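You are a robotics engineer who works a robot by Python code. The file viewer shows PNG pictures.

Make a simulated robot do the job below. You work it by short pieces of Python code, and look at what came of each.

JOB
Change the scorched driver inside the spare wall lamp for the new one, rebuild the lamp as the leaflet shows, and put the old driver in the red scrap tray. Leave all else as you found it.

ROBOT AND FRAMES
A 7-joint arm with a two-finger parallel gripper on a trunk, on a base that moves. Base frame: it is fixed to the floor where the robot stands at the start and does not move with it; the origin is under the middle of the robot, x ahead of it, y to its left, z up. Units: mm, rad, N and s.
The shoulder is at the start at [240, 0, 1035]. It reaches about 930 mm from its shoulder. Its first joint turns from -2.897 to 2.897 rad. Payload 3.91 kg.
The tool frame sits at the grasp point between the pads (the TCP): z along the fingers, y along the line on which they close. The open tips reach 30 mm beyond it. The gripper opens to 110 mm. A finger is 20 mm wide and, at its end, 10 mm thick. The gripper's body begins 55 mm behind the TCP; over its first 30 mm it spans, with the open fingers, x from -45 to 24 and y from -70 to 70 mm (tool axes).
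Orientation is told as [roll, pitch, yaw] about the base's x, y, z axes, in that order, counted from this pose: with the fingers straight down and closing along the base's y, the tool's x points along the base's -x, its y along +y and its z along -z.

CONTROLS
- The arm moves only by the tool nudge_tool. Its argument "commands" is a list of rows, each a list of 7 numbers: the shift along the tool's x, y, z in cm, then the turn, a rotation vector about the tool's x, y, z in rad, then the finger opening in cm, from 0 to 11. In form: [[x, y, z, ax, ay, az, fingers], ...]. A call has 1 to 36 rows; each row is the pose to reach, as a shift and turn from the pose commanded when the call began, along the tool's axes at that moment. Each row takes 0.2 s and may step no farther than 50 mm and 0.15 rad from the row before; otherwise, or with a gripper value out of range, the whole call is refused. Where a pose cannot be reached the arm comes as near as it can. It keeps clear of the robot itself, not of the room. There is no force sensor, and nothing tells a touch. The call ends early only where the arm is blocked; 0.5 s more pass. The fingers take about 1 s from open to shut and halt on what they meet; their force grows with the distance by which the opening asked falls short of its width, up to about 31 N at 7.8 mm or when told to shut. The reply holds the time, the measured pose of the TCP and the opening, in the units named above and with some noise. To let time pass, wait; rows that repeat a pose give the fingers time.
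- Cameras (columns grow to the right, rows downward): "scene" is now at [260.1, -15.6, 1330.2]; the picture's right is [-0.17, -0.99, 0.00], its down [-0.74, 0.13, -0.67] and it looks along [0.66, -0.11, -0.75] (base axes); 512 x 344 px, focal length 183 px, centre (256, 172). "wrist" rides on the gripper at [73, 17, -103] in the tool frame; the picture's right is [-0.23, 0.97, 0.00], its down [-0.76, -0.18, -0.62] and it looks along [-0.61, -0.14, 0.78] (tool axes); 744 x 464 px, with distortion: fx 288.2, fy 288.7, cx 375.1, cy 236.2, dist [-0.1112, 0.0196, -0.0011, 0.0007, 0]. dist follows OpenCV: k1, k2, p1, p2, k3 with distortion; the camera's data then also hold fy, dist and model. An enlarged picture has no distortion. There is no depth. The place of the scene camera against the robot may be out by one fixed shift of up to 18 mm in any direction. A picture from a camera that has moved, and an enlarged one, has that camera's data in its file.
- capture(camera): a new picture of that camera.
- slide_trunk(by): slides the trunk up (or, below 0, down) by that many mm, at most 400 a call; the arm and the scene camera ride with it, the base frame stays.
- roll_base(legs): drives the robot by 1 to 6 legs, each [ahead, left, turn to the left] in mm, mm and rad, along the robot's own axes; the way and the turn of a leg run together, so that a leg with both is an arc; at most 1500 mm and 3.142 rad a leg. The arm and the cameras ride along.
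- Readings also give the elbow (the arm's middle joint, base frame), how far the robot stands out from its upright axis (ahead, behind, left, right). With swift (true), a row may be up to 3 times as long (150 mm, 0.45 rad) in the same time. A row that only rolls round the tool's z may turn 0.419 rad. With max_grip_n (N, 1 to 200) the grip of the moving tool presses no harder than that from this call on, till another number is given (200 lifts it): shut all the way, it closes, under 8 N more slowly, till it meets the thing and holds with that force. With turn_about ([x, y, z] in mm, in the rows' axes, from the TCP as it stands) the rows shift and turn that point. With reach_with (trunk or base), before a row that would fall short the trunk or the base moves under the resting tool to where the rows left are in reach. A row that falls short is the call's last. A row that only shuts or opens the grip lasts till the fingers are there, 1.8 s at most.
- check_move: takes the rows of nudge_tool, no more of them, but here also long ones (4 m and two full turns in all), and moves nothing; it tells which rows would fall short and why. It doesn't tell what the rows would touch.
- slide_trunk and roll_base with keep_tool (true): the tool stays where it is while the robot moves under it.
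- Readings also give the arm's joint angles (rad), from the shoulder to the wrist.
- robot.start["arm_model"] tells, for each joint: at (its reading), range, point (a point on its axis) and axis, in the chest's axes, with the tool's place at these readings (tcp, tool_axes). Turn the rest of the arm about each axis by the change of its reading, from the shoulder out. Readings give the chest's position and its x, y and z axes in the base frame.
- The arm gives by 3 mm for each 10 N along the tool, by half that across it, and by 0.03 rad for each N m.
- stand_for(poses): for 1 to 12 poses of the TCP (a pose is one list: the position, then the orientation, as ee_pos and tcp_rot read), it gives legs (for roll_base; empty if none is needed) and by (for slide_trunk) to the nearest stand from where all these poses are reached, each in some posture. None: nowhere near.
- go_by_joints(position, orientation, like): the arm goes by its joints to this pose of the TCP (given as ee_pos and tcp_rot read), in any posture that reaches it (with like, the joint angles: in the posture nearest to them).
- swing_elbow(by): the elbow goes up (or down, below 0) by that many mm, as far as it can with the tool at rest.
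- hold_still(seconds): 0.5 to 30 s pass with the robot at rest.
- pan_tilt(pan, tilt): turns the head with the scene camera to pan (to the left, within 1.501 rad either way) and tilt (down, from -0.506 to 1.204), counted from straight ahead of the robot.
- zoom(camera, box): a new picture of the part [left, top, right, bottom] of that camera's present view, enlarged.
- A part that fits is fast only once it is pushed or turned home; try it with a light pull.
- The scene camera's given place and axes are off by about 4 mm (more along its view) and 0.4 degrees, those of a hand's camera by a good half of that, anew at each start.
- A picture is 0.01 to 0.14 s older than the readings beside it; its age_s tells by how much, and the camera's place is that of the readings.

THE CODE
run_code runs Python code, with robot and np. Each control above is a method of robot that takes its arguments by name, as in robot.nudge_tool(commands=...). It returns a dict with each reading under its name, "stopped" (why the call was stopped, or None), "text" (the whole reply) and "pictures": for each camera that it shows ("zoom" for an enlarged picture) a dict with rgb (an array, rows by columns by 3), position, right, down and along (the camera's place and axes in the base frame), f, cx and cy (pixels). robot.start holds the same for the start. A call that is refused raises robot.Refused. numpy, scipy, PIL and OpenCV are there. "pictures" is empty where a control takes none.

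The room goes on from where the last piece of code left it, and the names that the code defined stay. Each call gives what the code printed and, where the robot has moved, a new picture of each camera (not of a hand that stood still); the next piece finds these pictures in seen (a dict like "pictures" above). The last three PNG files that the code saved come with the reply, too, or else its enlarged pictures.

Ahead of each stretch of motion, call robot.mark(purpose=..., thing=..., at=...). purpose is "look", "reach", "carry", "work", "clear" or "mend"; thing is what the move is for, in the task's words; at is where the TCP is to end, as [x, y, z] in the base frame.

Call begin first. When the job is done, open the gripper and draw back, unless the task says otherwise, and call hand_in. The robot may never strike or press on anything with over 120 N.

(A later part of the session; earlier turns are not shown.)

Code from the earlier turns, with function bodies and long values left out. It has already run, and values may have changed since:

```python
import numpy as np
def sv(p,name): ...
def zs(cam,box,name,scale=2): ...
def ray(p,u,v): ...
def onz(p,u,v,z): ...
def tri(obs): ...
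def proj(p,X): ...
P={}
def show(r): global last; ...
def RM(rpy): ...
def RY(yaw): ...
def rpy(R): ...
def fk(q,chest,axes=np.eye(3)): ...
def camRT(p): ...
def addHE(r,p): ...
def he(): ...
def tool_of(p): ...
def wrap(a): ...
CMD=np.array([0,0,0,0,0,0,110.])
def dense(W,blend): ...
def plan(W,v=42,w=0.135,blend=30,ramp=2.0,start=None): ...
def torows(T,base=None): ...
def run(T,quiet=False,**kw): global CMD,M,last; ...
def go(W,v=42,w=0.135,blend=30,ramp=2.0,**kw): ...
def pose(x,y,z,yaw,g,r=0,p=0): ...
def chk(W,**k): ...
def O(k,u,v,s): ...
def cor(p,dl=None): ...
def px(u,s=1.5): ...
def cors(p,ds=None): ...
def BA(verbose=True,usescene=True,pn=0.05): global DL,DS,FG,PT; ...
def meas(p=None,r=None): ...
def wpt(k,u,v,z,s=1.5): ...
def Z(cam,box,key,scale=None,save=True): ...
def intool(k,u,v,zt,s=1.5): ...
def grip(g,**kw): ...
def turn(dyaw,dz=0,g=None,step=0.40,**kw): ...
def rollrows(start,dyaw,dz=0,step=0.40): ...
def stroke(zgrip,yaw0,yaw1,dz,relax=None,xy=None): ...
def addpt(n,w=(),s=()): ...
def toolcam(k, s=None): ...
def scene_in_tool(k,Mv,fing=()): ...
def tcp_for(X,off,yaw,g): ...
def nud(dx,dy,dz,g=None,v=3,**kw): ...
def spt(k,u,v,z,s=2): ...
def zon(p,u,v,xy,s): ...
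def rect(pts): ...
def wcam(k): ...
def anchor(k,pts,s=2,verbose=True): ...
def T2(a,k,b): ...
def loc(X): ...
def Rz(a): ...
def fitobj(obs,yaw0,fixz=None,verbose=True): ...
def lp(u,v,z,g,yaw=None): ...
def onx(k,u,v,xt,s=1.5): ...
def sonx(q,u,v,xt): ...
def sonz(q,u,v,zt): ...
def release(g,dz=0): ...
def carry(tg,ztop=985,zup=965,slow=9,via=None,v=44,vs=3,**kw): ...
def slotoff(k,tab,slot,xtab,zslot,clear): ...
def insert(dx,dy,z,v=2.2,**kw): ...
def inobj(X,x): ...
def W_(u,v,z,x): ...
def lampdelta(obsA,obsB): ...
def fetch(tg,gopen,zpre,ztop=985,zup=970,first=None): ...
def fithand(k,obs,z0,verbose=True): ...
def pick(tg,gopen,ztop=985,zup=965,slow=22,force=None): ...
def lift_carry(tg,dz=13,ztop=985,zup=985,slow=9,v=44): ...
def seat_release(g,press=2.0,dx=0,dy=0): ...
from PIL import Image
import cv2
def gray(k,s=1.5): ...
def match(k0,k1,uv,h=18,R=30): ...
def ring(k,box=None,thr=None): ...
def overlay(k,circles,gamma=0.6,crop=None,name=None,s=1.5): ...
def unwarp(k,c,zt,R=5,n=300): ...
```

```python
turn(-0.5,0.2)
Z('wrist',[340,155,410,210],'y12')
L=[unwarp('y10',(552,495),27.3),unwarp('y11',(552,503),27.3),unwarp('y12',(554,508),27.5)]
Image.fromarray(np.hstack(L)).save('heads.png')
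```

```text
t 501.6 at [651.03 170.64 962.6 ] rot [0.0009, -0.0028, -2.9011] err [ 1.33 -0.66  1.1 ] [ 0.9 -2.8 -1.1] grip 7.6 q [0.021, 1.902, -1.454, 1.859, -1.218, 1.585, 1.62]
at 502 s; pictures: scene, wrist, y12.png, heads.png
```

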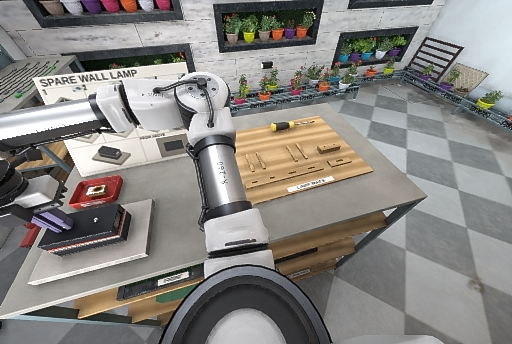

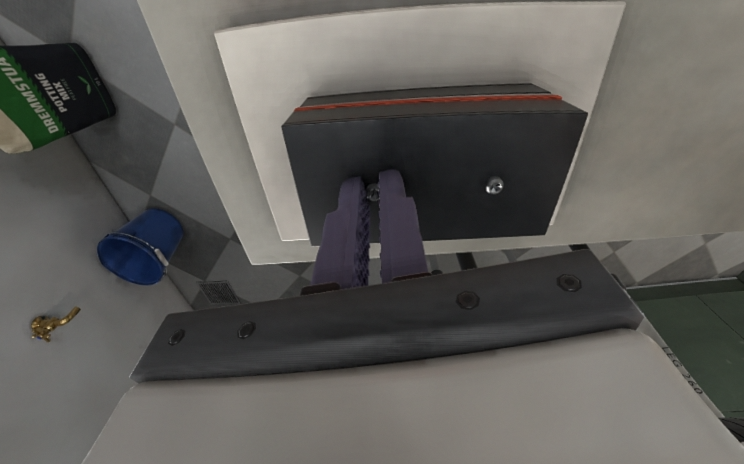

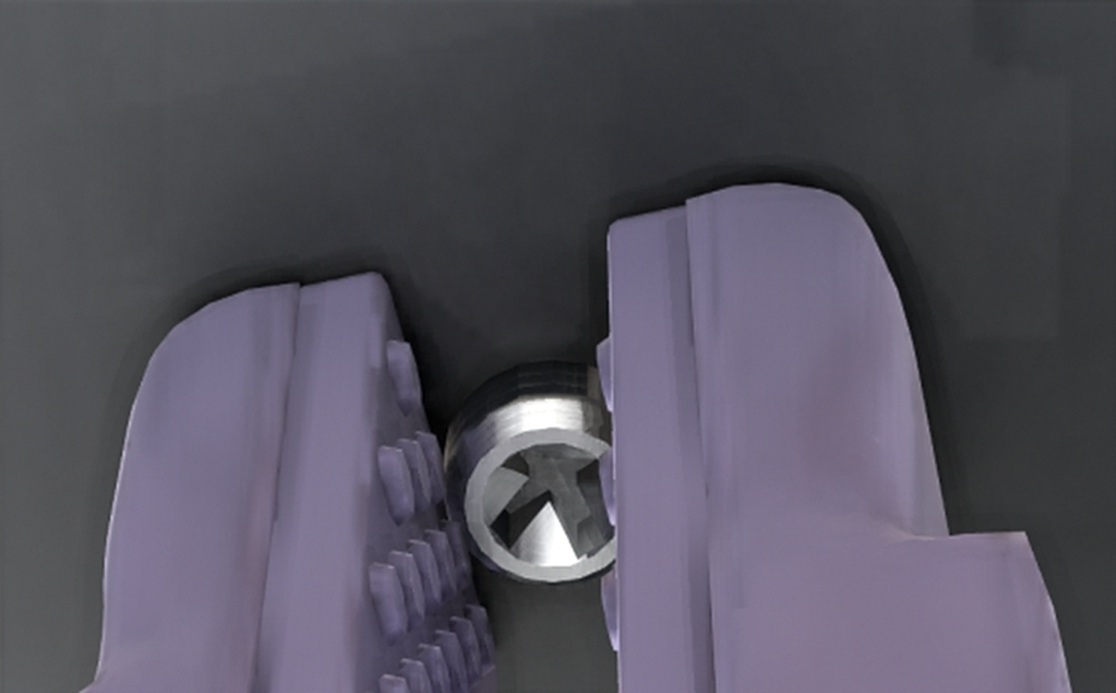

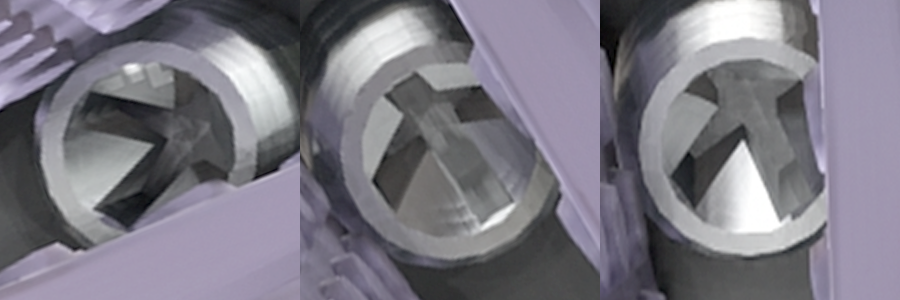

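```python
Z('wrist',[474,171,516,201],'v1')
Z('wrist',[270,75,600,260],'v2')
Z('scene',[35,195,141,270],'v3')
for k in ['s0','s1','s2','s3','s4','s5','s6','s7','s8','a','b','c','w0','w1','w2','w3','w4','w5','w6','w7']: print(k,np.round(P[k]['position'],1),np.round(P[k]['along'],2),P[k]['f'])
```

```text
s0 [ 260.1  -15.6 1330.2] [ 0.66 -0.11 -0.75] 840.5
s1 [ 260.1  -15.6 1330.2] [ 0.66 -0.11 -0.75] 840.5
s2 [ 401.5 -226.2 1330.1] [ 0.66 -0.11 -0.75] 586.4
s3 [ 401.5 -226.2 1330.1] [ 0.66 -0.11 -0.75] 1172.9
s4 [ 401.5 -226.2 1330.1] [ 0.66 -0.11 -0.75] 788.0
s5 [ 401.3 -226.  1330.3] [ 0.66 -0.11 -0.75] 1103.9
s6 [ 401.3 -226.  1330.5] [ 0.66 -0.11 -0.75] 788.0
s7 [ 401.5 -226.  1325.7] [ 0.66 -0.11 -0.75] 788.0
s8 [ 401.2 -226.  1324.4] [ 0.66 -0.11 -0.75] 1042.5
a [ 401.3 -226.  1326.1] [ 0.66 -0.11 -0.75] 1576.0
b [ 814.8  275.  1002.1] [-0.09 -0.62 -0.78] 494.5
c [ 401.3 -226.  1330.5] [ 0.66 -0.11 -0.75] 1103.9
w0 [ 449.5  208.1 1269.4] [ 0.61 -0.14 -0.78] 693.0
w1 [ 449.5  208.1 1269.4] [ 0.61 -0.14 -0.78] 809.1
w2 [ 668.2  206.4 1131.2] [-0.1  -0.62 -0.78] 528.6
w3 [ 668.2  206.4 1131.2] [-0.1  -0.62 -0.78] 1011.2
w4 [ 686.5   41.1 1081.5] [-0.26  0.56 -0.78] 1078.7
w5 [ 686.5   41.1 1081.5] [-0.26  0.56 -0.78] 414.7
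w6 [ 686.5   41.1 1081.5] [-0.26  0.56 -0.78] 1275.2
w7 [ 686.5   41.1 1081.5] [-0.26  0.56 -0.78] 1171.8
at 502 s; pictures: v1.png, v2.png, v3.png
```

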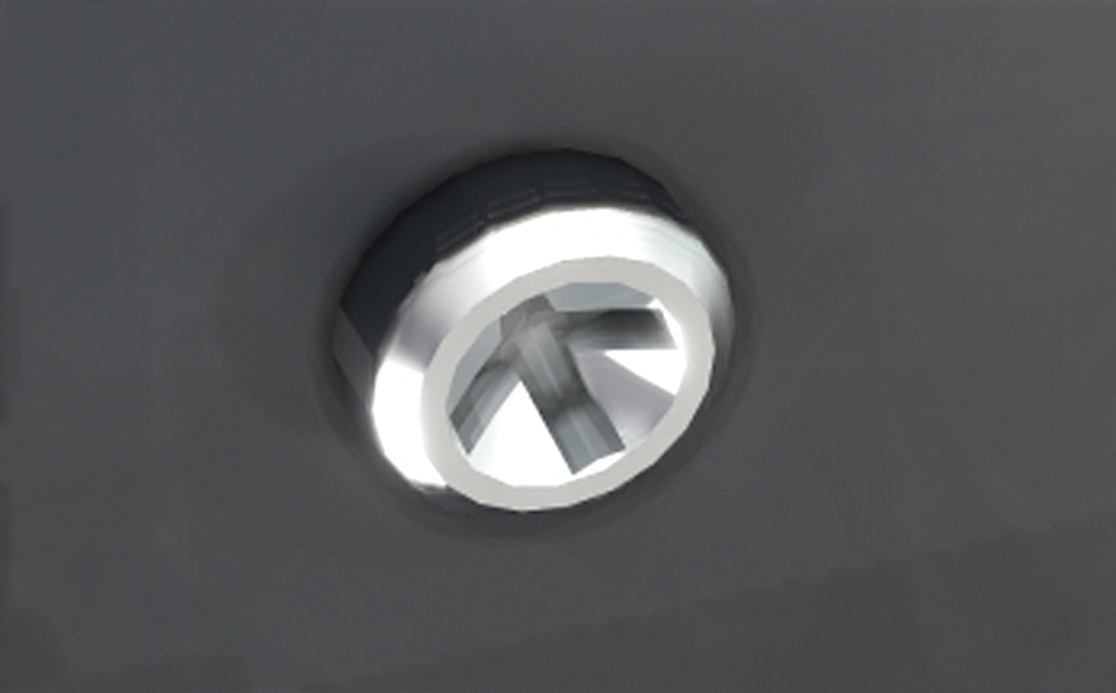

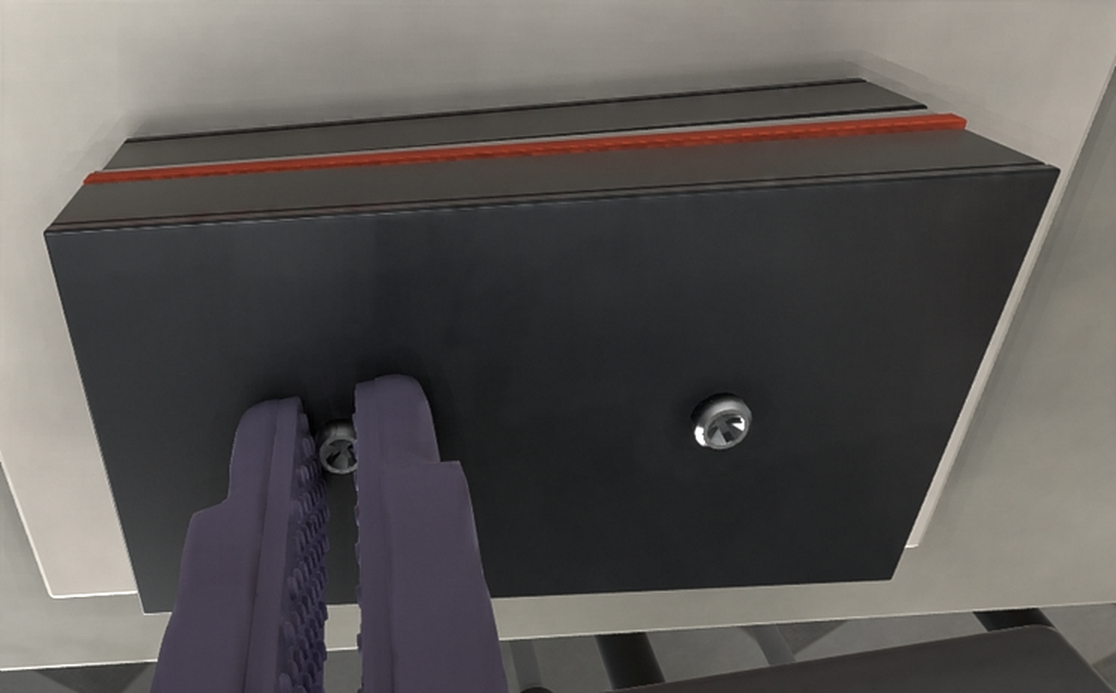

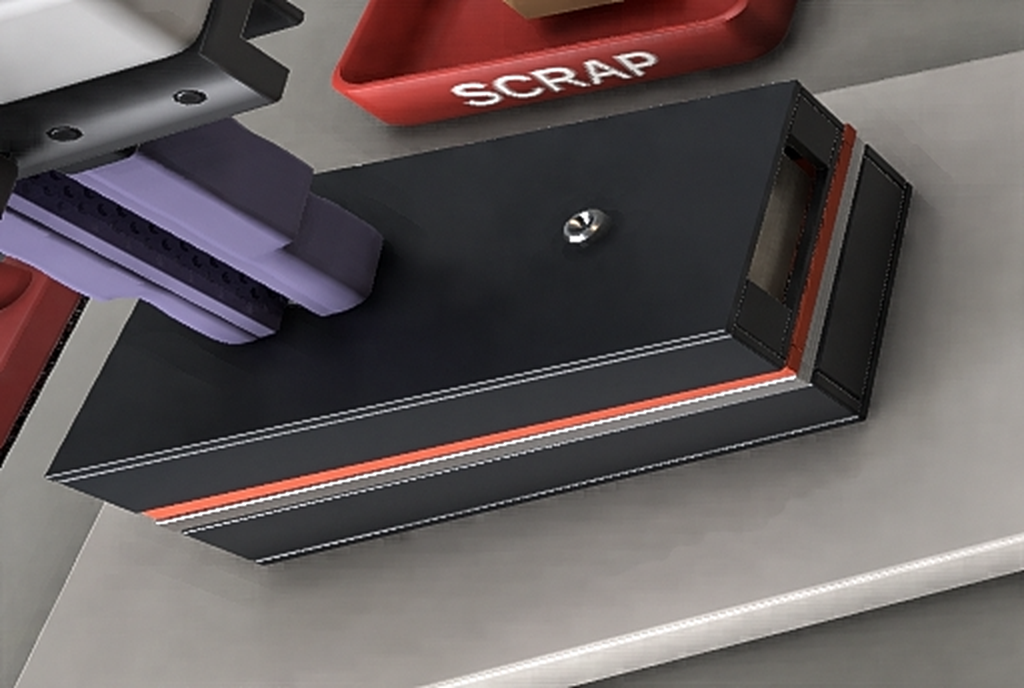

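```python
for k in ['s3','s5','c']:
    Image.fromarray(P[k]['rgb']).resize((1024,688),Image.BICUBIC).save('ref_'+k+'.png')
```

```text
at 502 s; pictures: ref_s3.png, ref_s5.png, ref_c.png
```

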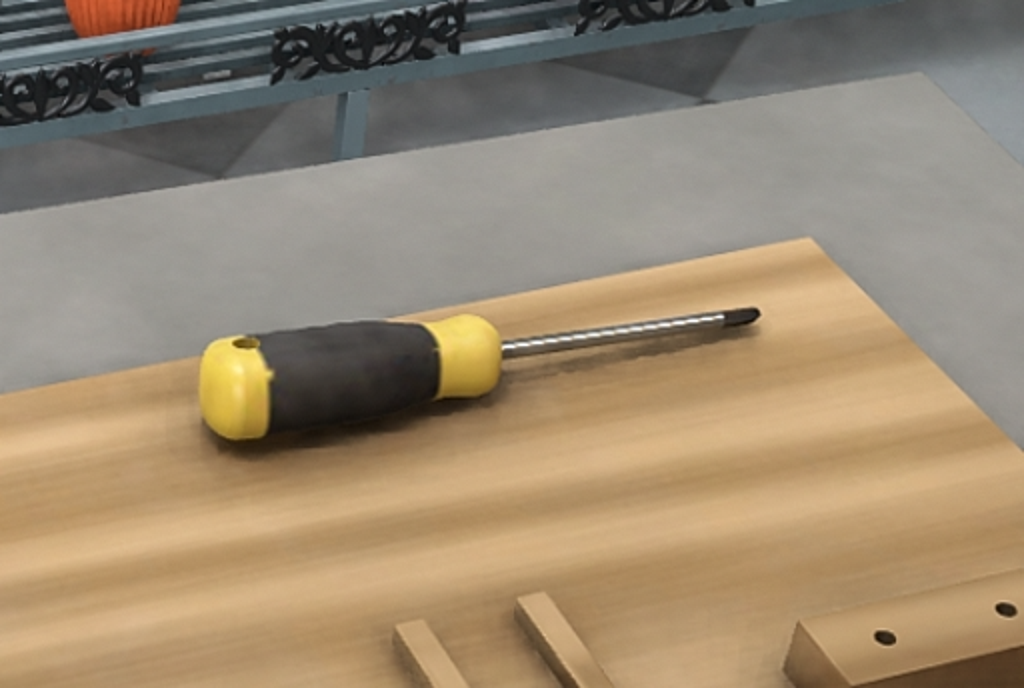

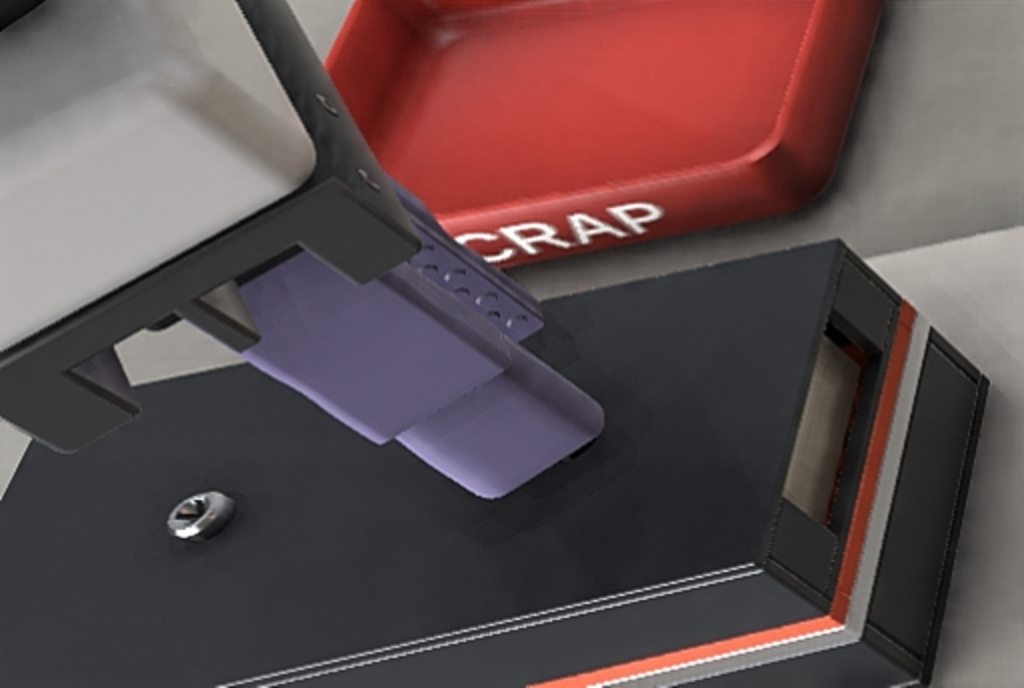

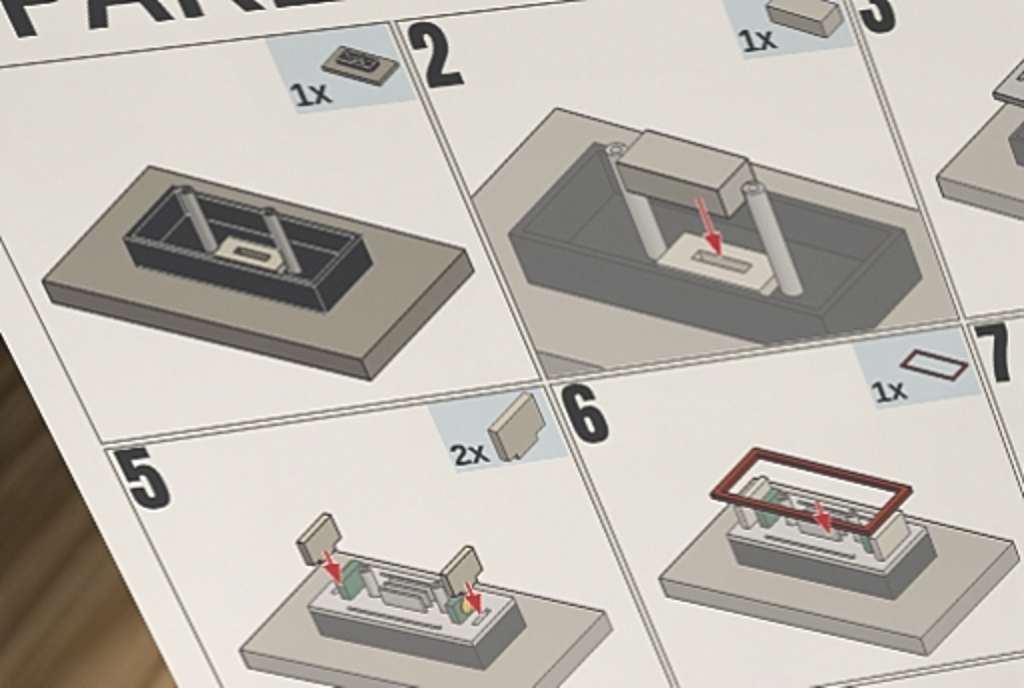

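```python
robot.mark(purpose='clear',thing='second screw',at=[650,171,1050])
c=CMD.copy(); c[2]=962.4; c[6]=24; r=run([c])
if r['grip_width']>22:
    b=CMD.copy(); b[2]=985; b[6]=40; t=b.copy(); t[2]=1050; t[6]=80
    go([b,t],v=32,blend=10)
Z('scene',[35,195,141,270],'v4')
Z('scene',[50,195,126,246],'v5')
Z('wrist',[260,30,560,220],'v6')
```

```text
t 502.3 at [651.22 170.54 962.61] rot [0.0011, -0.0031, -2.9019] err [ 1.52 -0.76  0.21] [ 1.1 -3.1 -1.9] grip 23.8 q [0.021, 1.902, -1.456, 1.859, -1.218, 1.585, 1.62]
t 503.7 at [ 649.98  170.01 1050.51] rot [-0.0008, -0.0014, -2.9046] err [ 0.28 -1.29  0.51] [-0.8 -1.4 -4.6] grip 80.0 q [0.017, 2.011, -1.333, 1.74, -1.091, 1.707, 1.573]
at 504 s; pictures: scene, wrist, v4.png, v5.png, v6.png
```

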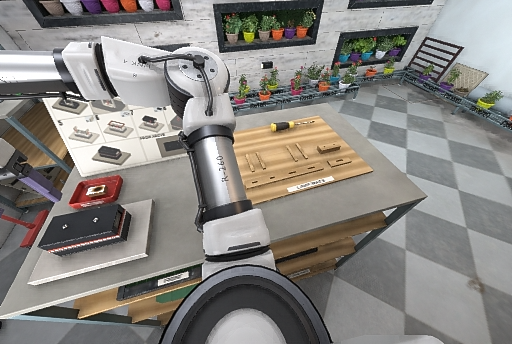

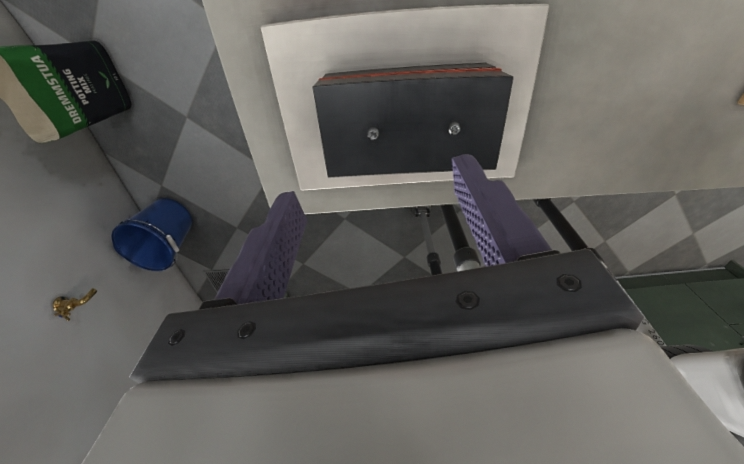

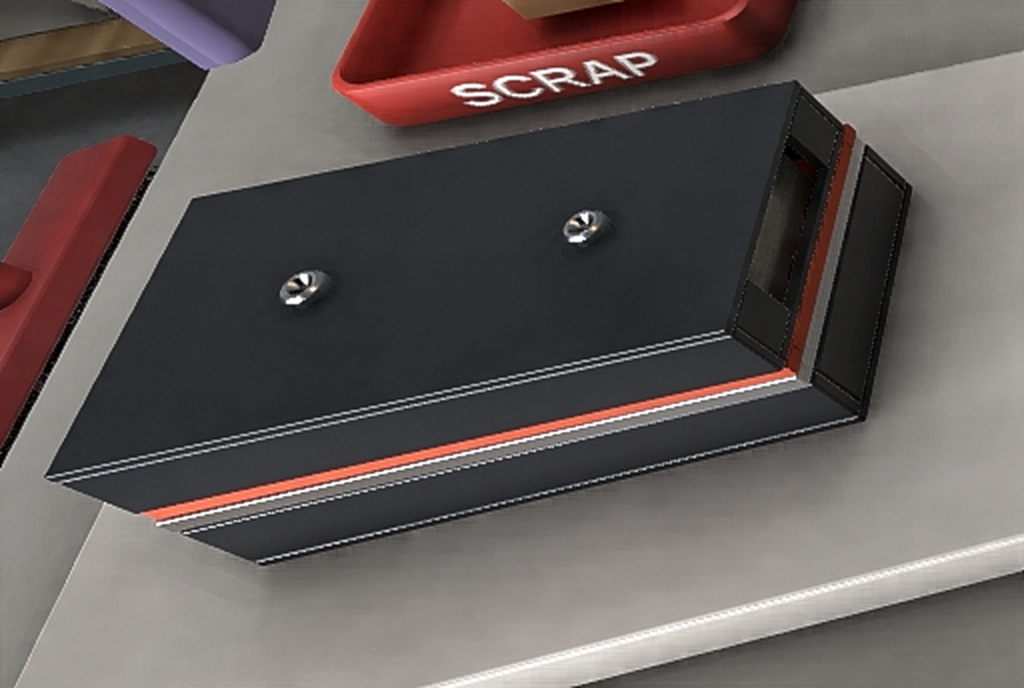

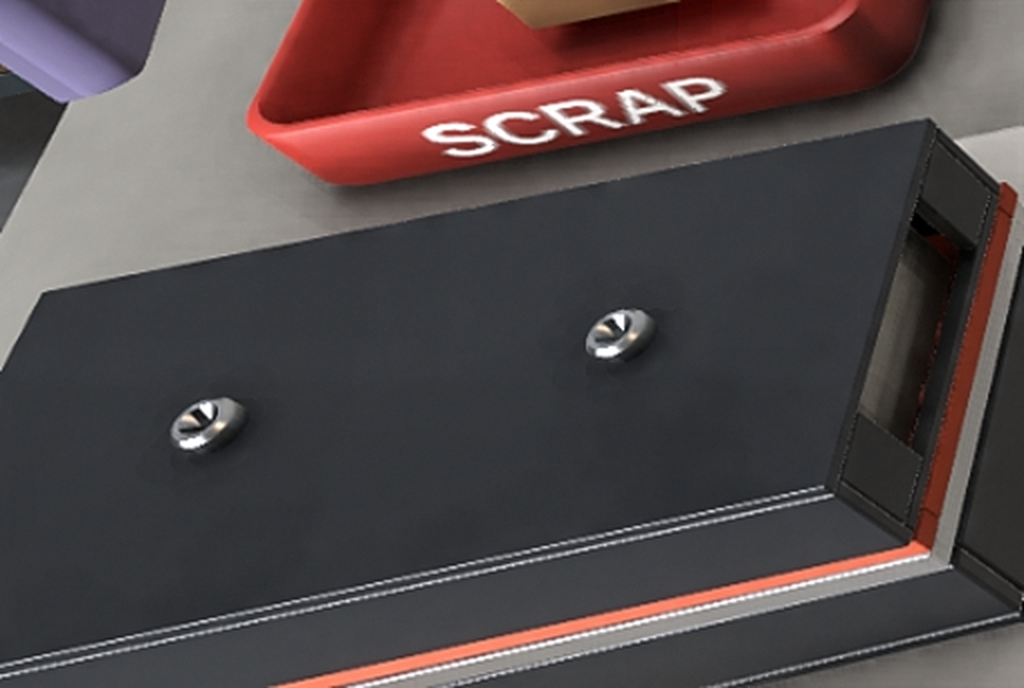

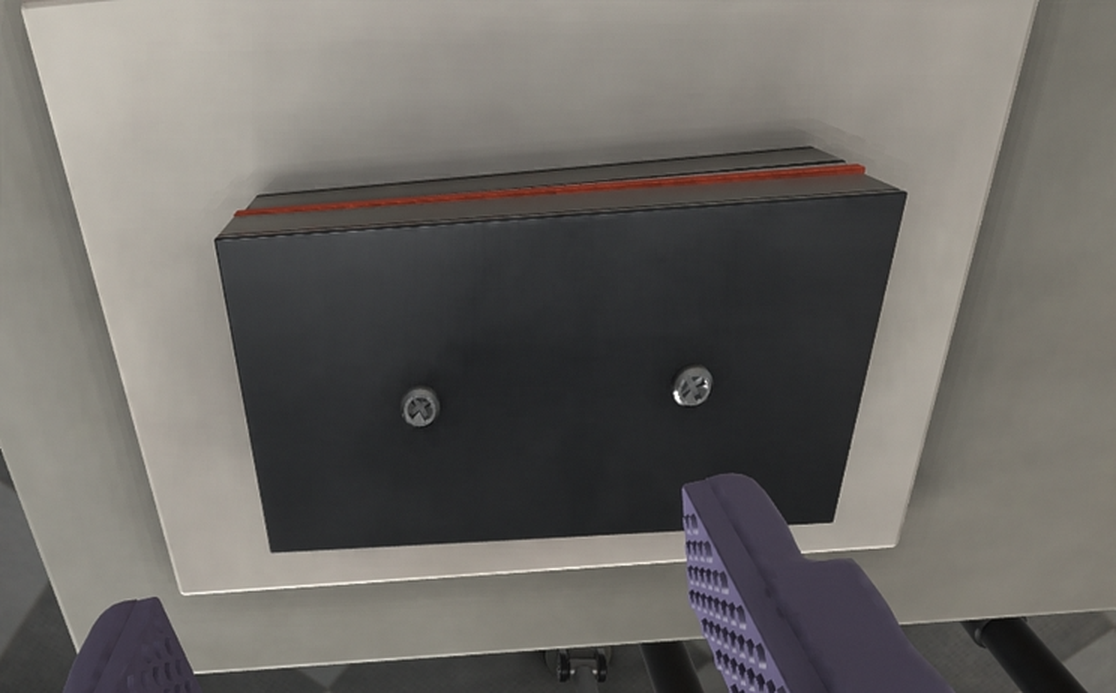

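```python
p0=P['s5']; sc=robot.capture(camera='scene')['pictures']['scene']
d=p0['along']; u=sc['cx']+sc['f']*(d@sc['right'])/(d@sc['along']); v=sc['cy']+sc['f']*(d@sc['down'])/(d@sc['along'])
print(u,v,p0['cx'],p0['cy'],p0['f'],P['v5']['f'],P['v5']['cx'],P['v5']['cy'],P['v5']['position'],p0['position'])
# box of s5
s=p0['f']/sc['f']; l=sc['cx']-p0['cx']/s; t_=sc['cy']-p0['cy']/s; box=[round(l),round(t_),round(l+512/s),round(t_+344/s)]; print(box)
Z('scene',box,'v7',save=False); print(P['v7']['f'],P['v7']['cx'],P['v7']['cy'])
def g2(k): return cv2.resize(cv2.cvtColor(P[k]['rgb'],cv2.COLOR_RGB2GRAY),None,fx=2,fy=2,interpolation=cv2.INTER_CUBIC).astype(np.float32)
def m2(k0,k1,uv,h=24,R=25):
    a=g2(k0); b=g2(k1); u,v=uv; T=a[v-h:v+h,u-h:u+h]; u0=max(u-h-R,0); v0=max(v-h-R,0); S=b[v0:v+h+R,u0:u+h+R]
    r=cv2.matchTemplate(S,T,cv2.TM_CCOEFF_NORMED); _,mx,_,(x,y)=cv2.minMaxLoc(r)
    sub=lambda a,b,c:0.5*(a-c)/(a-2*b+c)
    return np.array([u0+x+(sub(*r[y,x-1:x+2]) if 0<x<r.shape[1]-1 else 0)+h, v0+y+(sub(*r[y-1:y+2,x]) if 0<y<r.shape[0]-1 else 0)+h]),mx
for n,uv,z in [('head',(198,515),934.5),('housing far',(982,378),872),('housing top near',(866,640),898),('cover far',(839,243),931),('cover near',(764,565),931)]:
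    w,mx=m2('s5','v7',uv,h=36 if n=='head' else 20); print(n,(w-uv).round(2),round(mx,2),(spt('v7',*w,z)-spt('s5',*uv,z)).round(2))
A=Image.fromarray(P['s5']['rgb']).resize((1024,688),Image.BICUBIC); B=Image.fromarray(P['v7']['rgb']).resize((1024,688),Image.BICUBIC)
S=Image.new('RGB',(1024,1376)); S.paste(A,(0,0)); S.paste(B,(0,688)); S.save('cmp.png')
```

```text
255.99817806734276 172.01365166441764 1240.8 -78.0 1103.9 1234.6 1387.8 -154.7 [ 401.2 -226.  1324.5] [ 401.3 -226.  1330.3]
[50, 185, 135, 242]
1103.9 1240.8 -78.0
head [-14.9  -15.76] 0.8 [ 0.11 -1.51  0.  ]
housing far [ -5.76 -14.36] 1.0 [ 0.17 -1.53  0.  ]
housing top near [-12.39 -13.38] 0.92 [ 0.17 -0.68  0.  ]
cover far [ -8.25 -12.08] 0.99 [-1.05 -1.76  0.  ]
cover near [-18.63  -8.13] 0.94 [-1.09 -0.3   0.  ]
at 504 s; pictures: cmp.png
```

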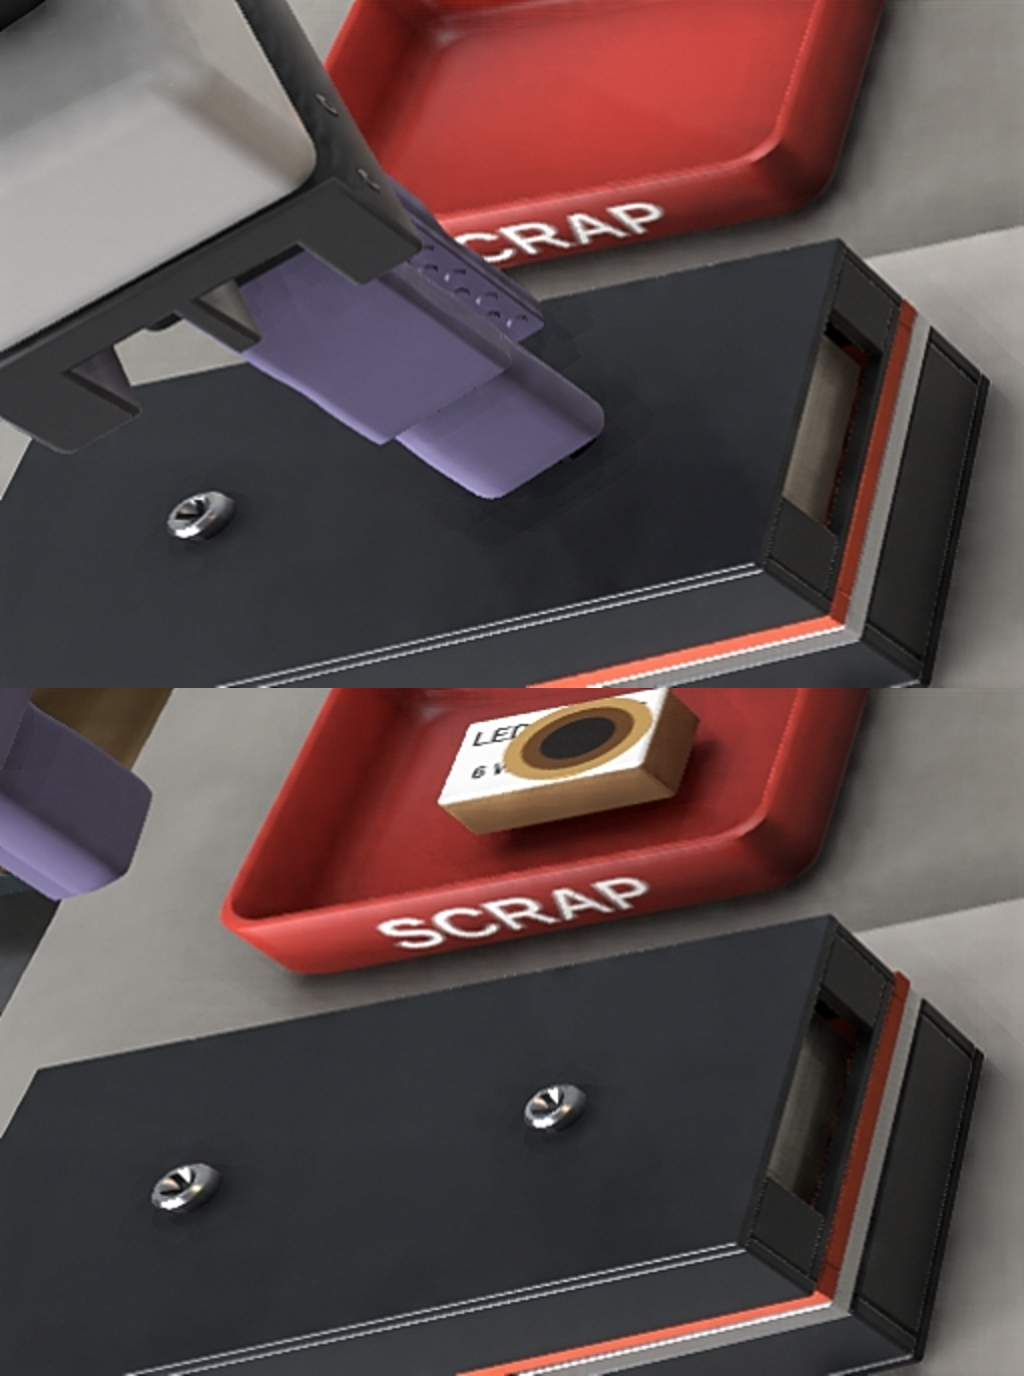

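```python
C=np.array([wpt('v6',*uv,930.9) for uv in [(271,551),(834,521),(906,193),(216,239)]]); print(rect(C))
Sx=np.array([wpt('v6',*uv,935.0) for uv in [(420,409),(692,388)]]); e=Sx[0]-Sx[1]; print(Sx,Sx.mean(0),np.arctan2(-e[0],e[1]))
Z('wrist',[352,119,394,149],'v8',save=False); Z('wrist',[433,114,475,144],'v9',save=False)
S=Image.new('RGB',(1488,462)); S.paste(Image.fromarray(P['v8']['rgb']),(0,0)); S.paste(Image.fromarray(P['v9']['rgb']),(744,0)); S.save('both.png')
Z('scene',[20,160,170,290],'v10')
Z('scene',[215,110,385,215],'v11')
```

```text
(array([653.37, 140.45, 930.9 ]), np.float64(0.06961394772048718), np.float64(142.38870250727555), np.float64(71.9898272746329))
[[650.72 170.91 935.  ]
 [656.09 109.62 935.  ]] [653.4  140.26 935.  ] 0.08733071517626333
at 504 s; pictures: both.png, v10.png, v11.png
```

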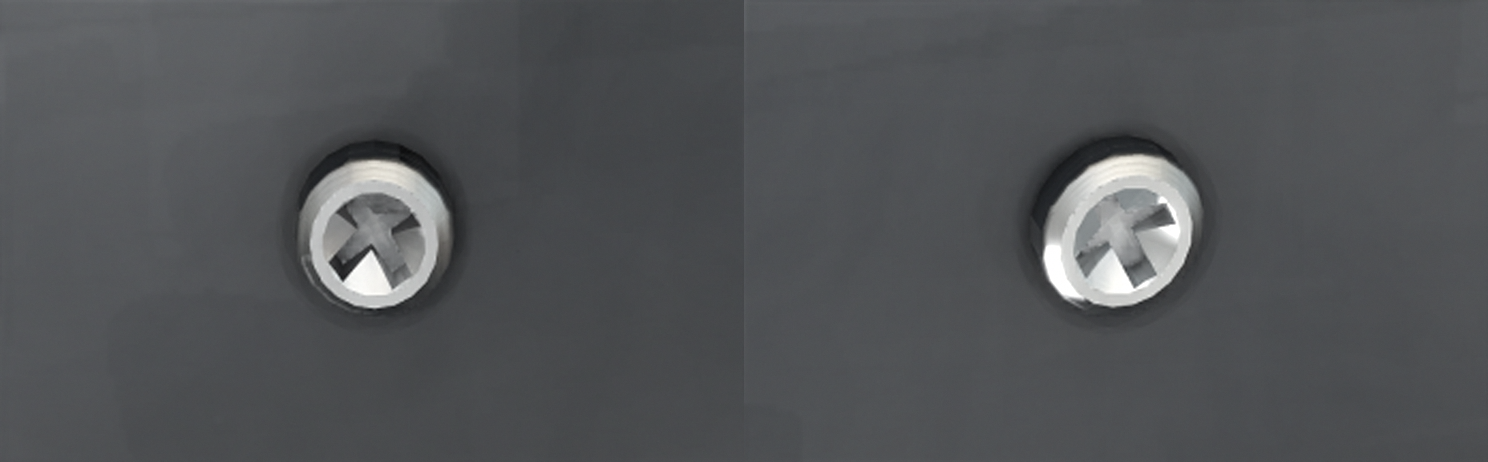

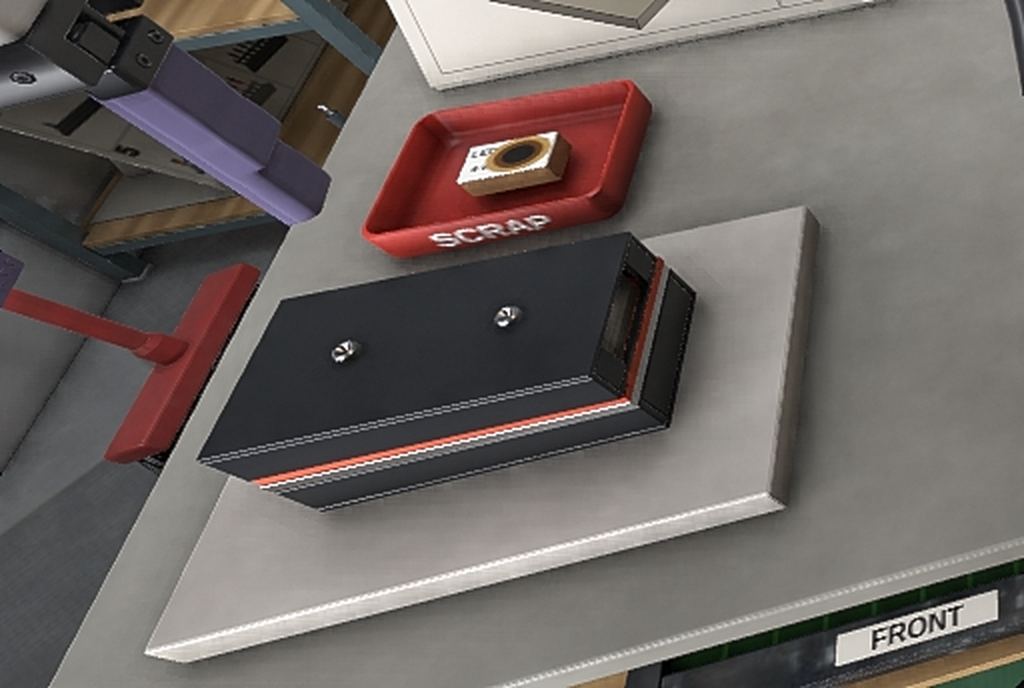

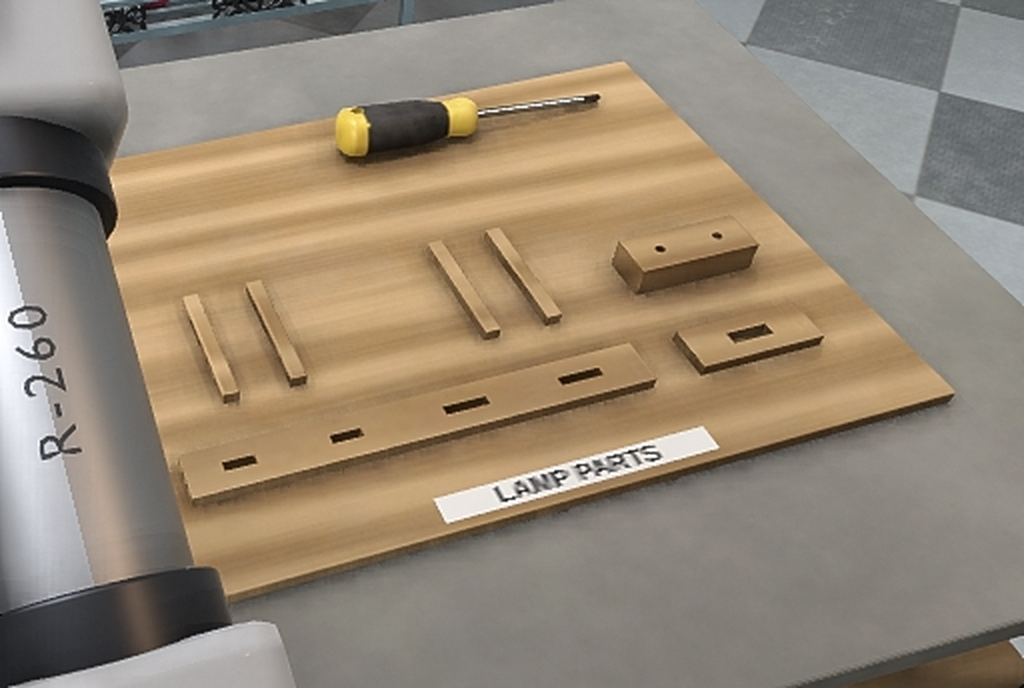

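```python
Z('scene',[100,200,142,242],'v12',save=False)
im=(255*(P['v12']['rgb']/255.)**0.55).astype(np.uint8); Image.fromarray(im).resize((1024,688),Image.BICUBIC).save('win.png')
print(last['text'])
```

```text
clock: 503.7
ee_pos: [649.8, 170.1, 1050.2]
tcp_rot: [-0.002, -0.001, -2.903]
grip_width: 80.0
joint angles: [0.017, 2.011, -1.333, 1.74, -1.091, 1.707, 1.573]
elbow: [702.8, -178.3, 1189.0]
joints allow a turn about the tool's z of: [1.396, -4.538]
trunk travel left (down, up): [-546.0, 137.0]
robot x, y, heading: [139.6, -211.9, 0.002]
stands out: [634.0, 340.0, 441.0, 340.0]
chest position: [281.7, -209.6, 1028.8]
chest axes: [[1.0, 0.0, 0.0001], [0.0, 1.0, 0.0], [-0.0001, 0.0, 1.0]]
head pan, tilt: [-0.173, 0.843]
at 504 s; pictures: win.png
```

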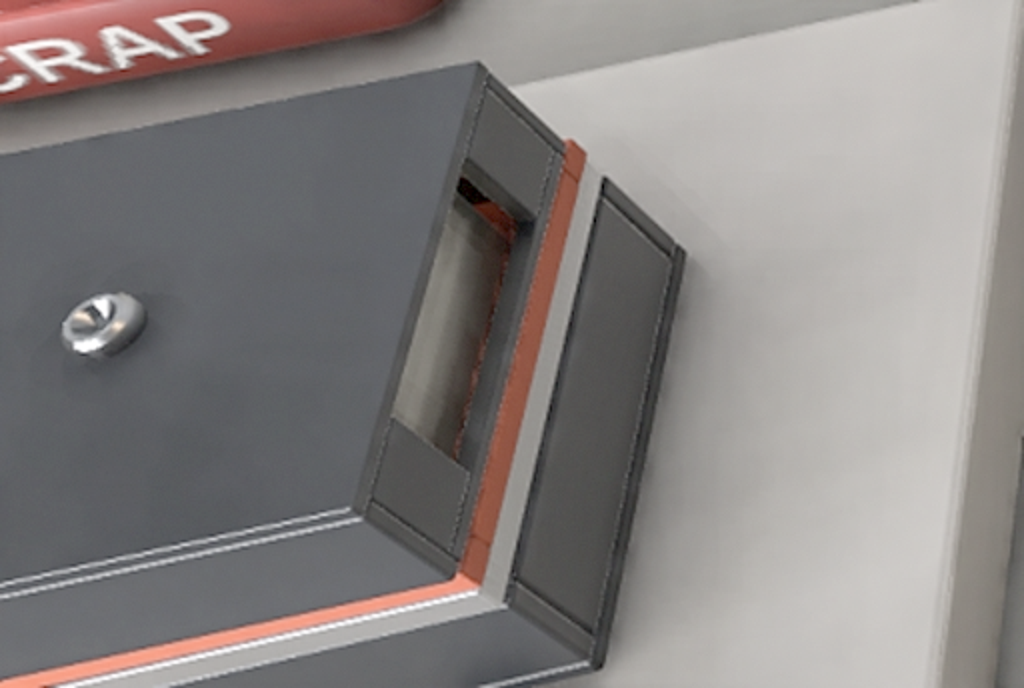

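Request:
hand_in()

```text
Handed in.
```

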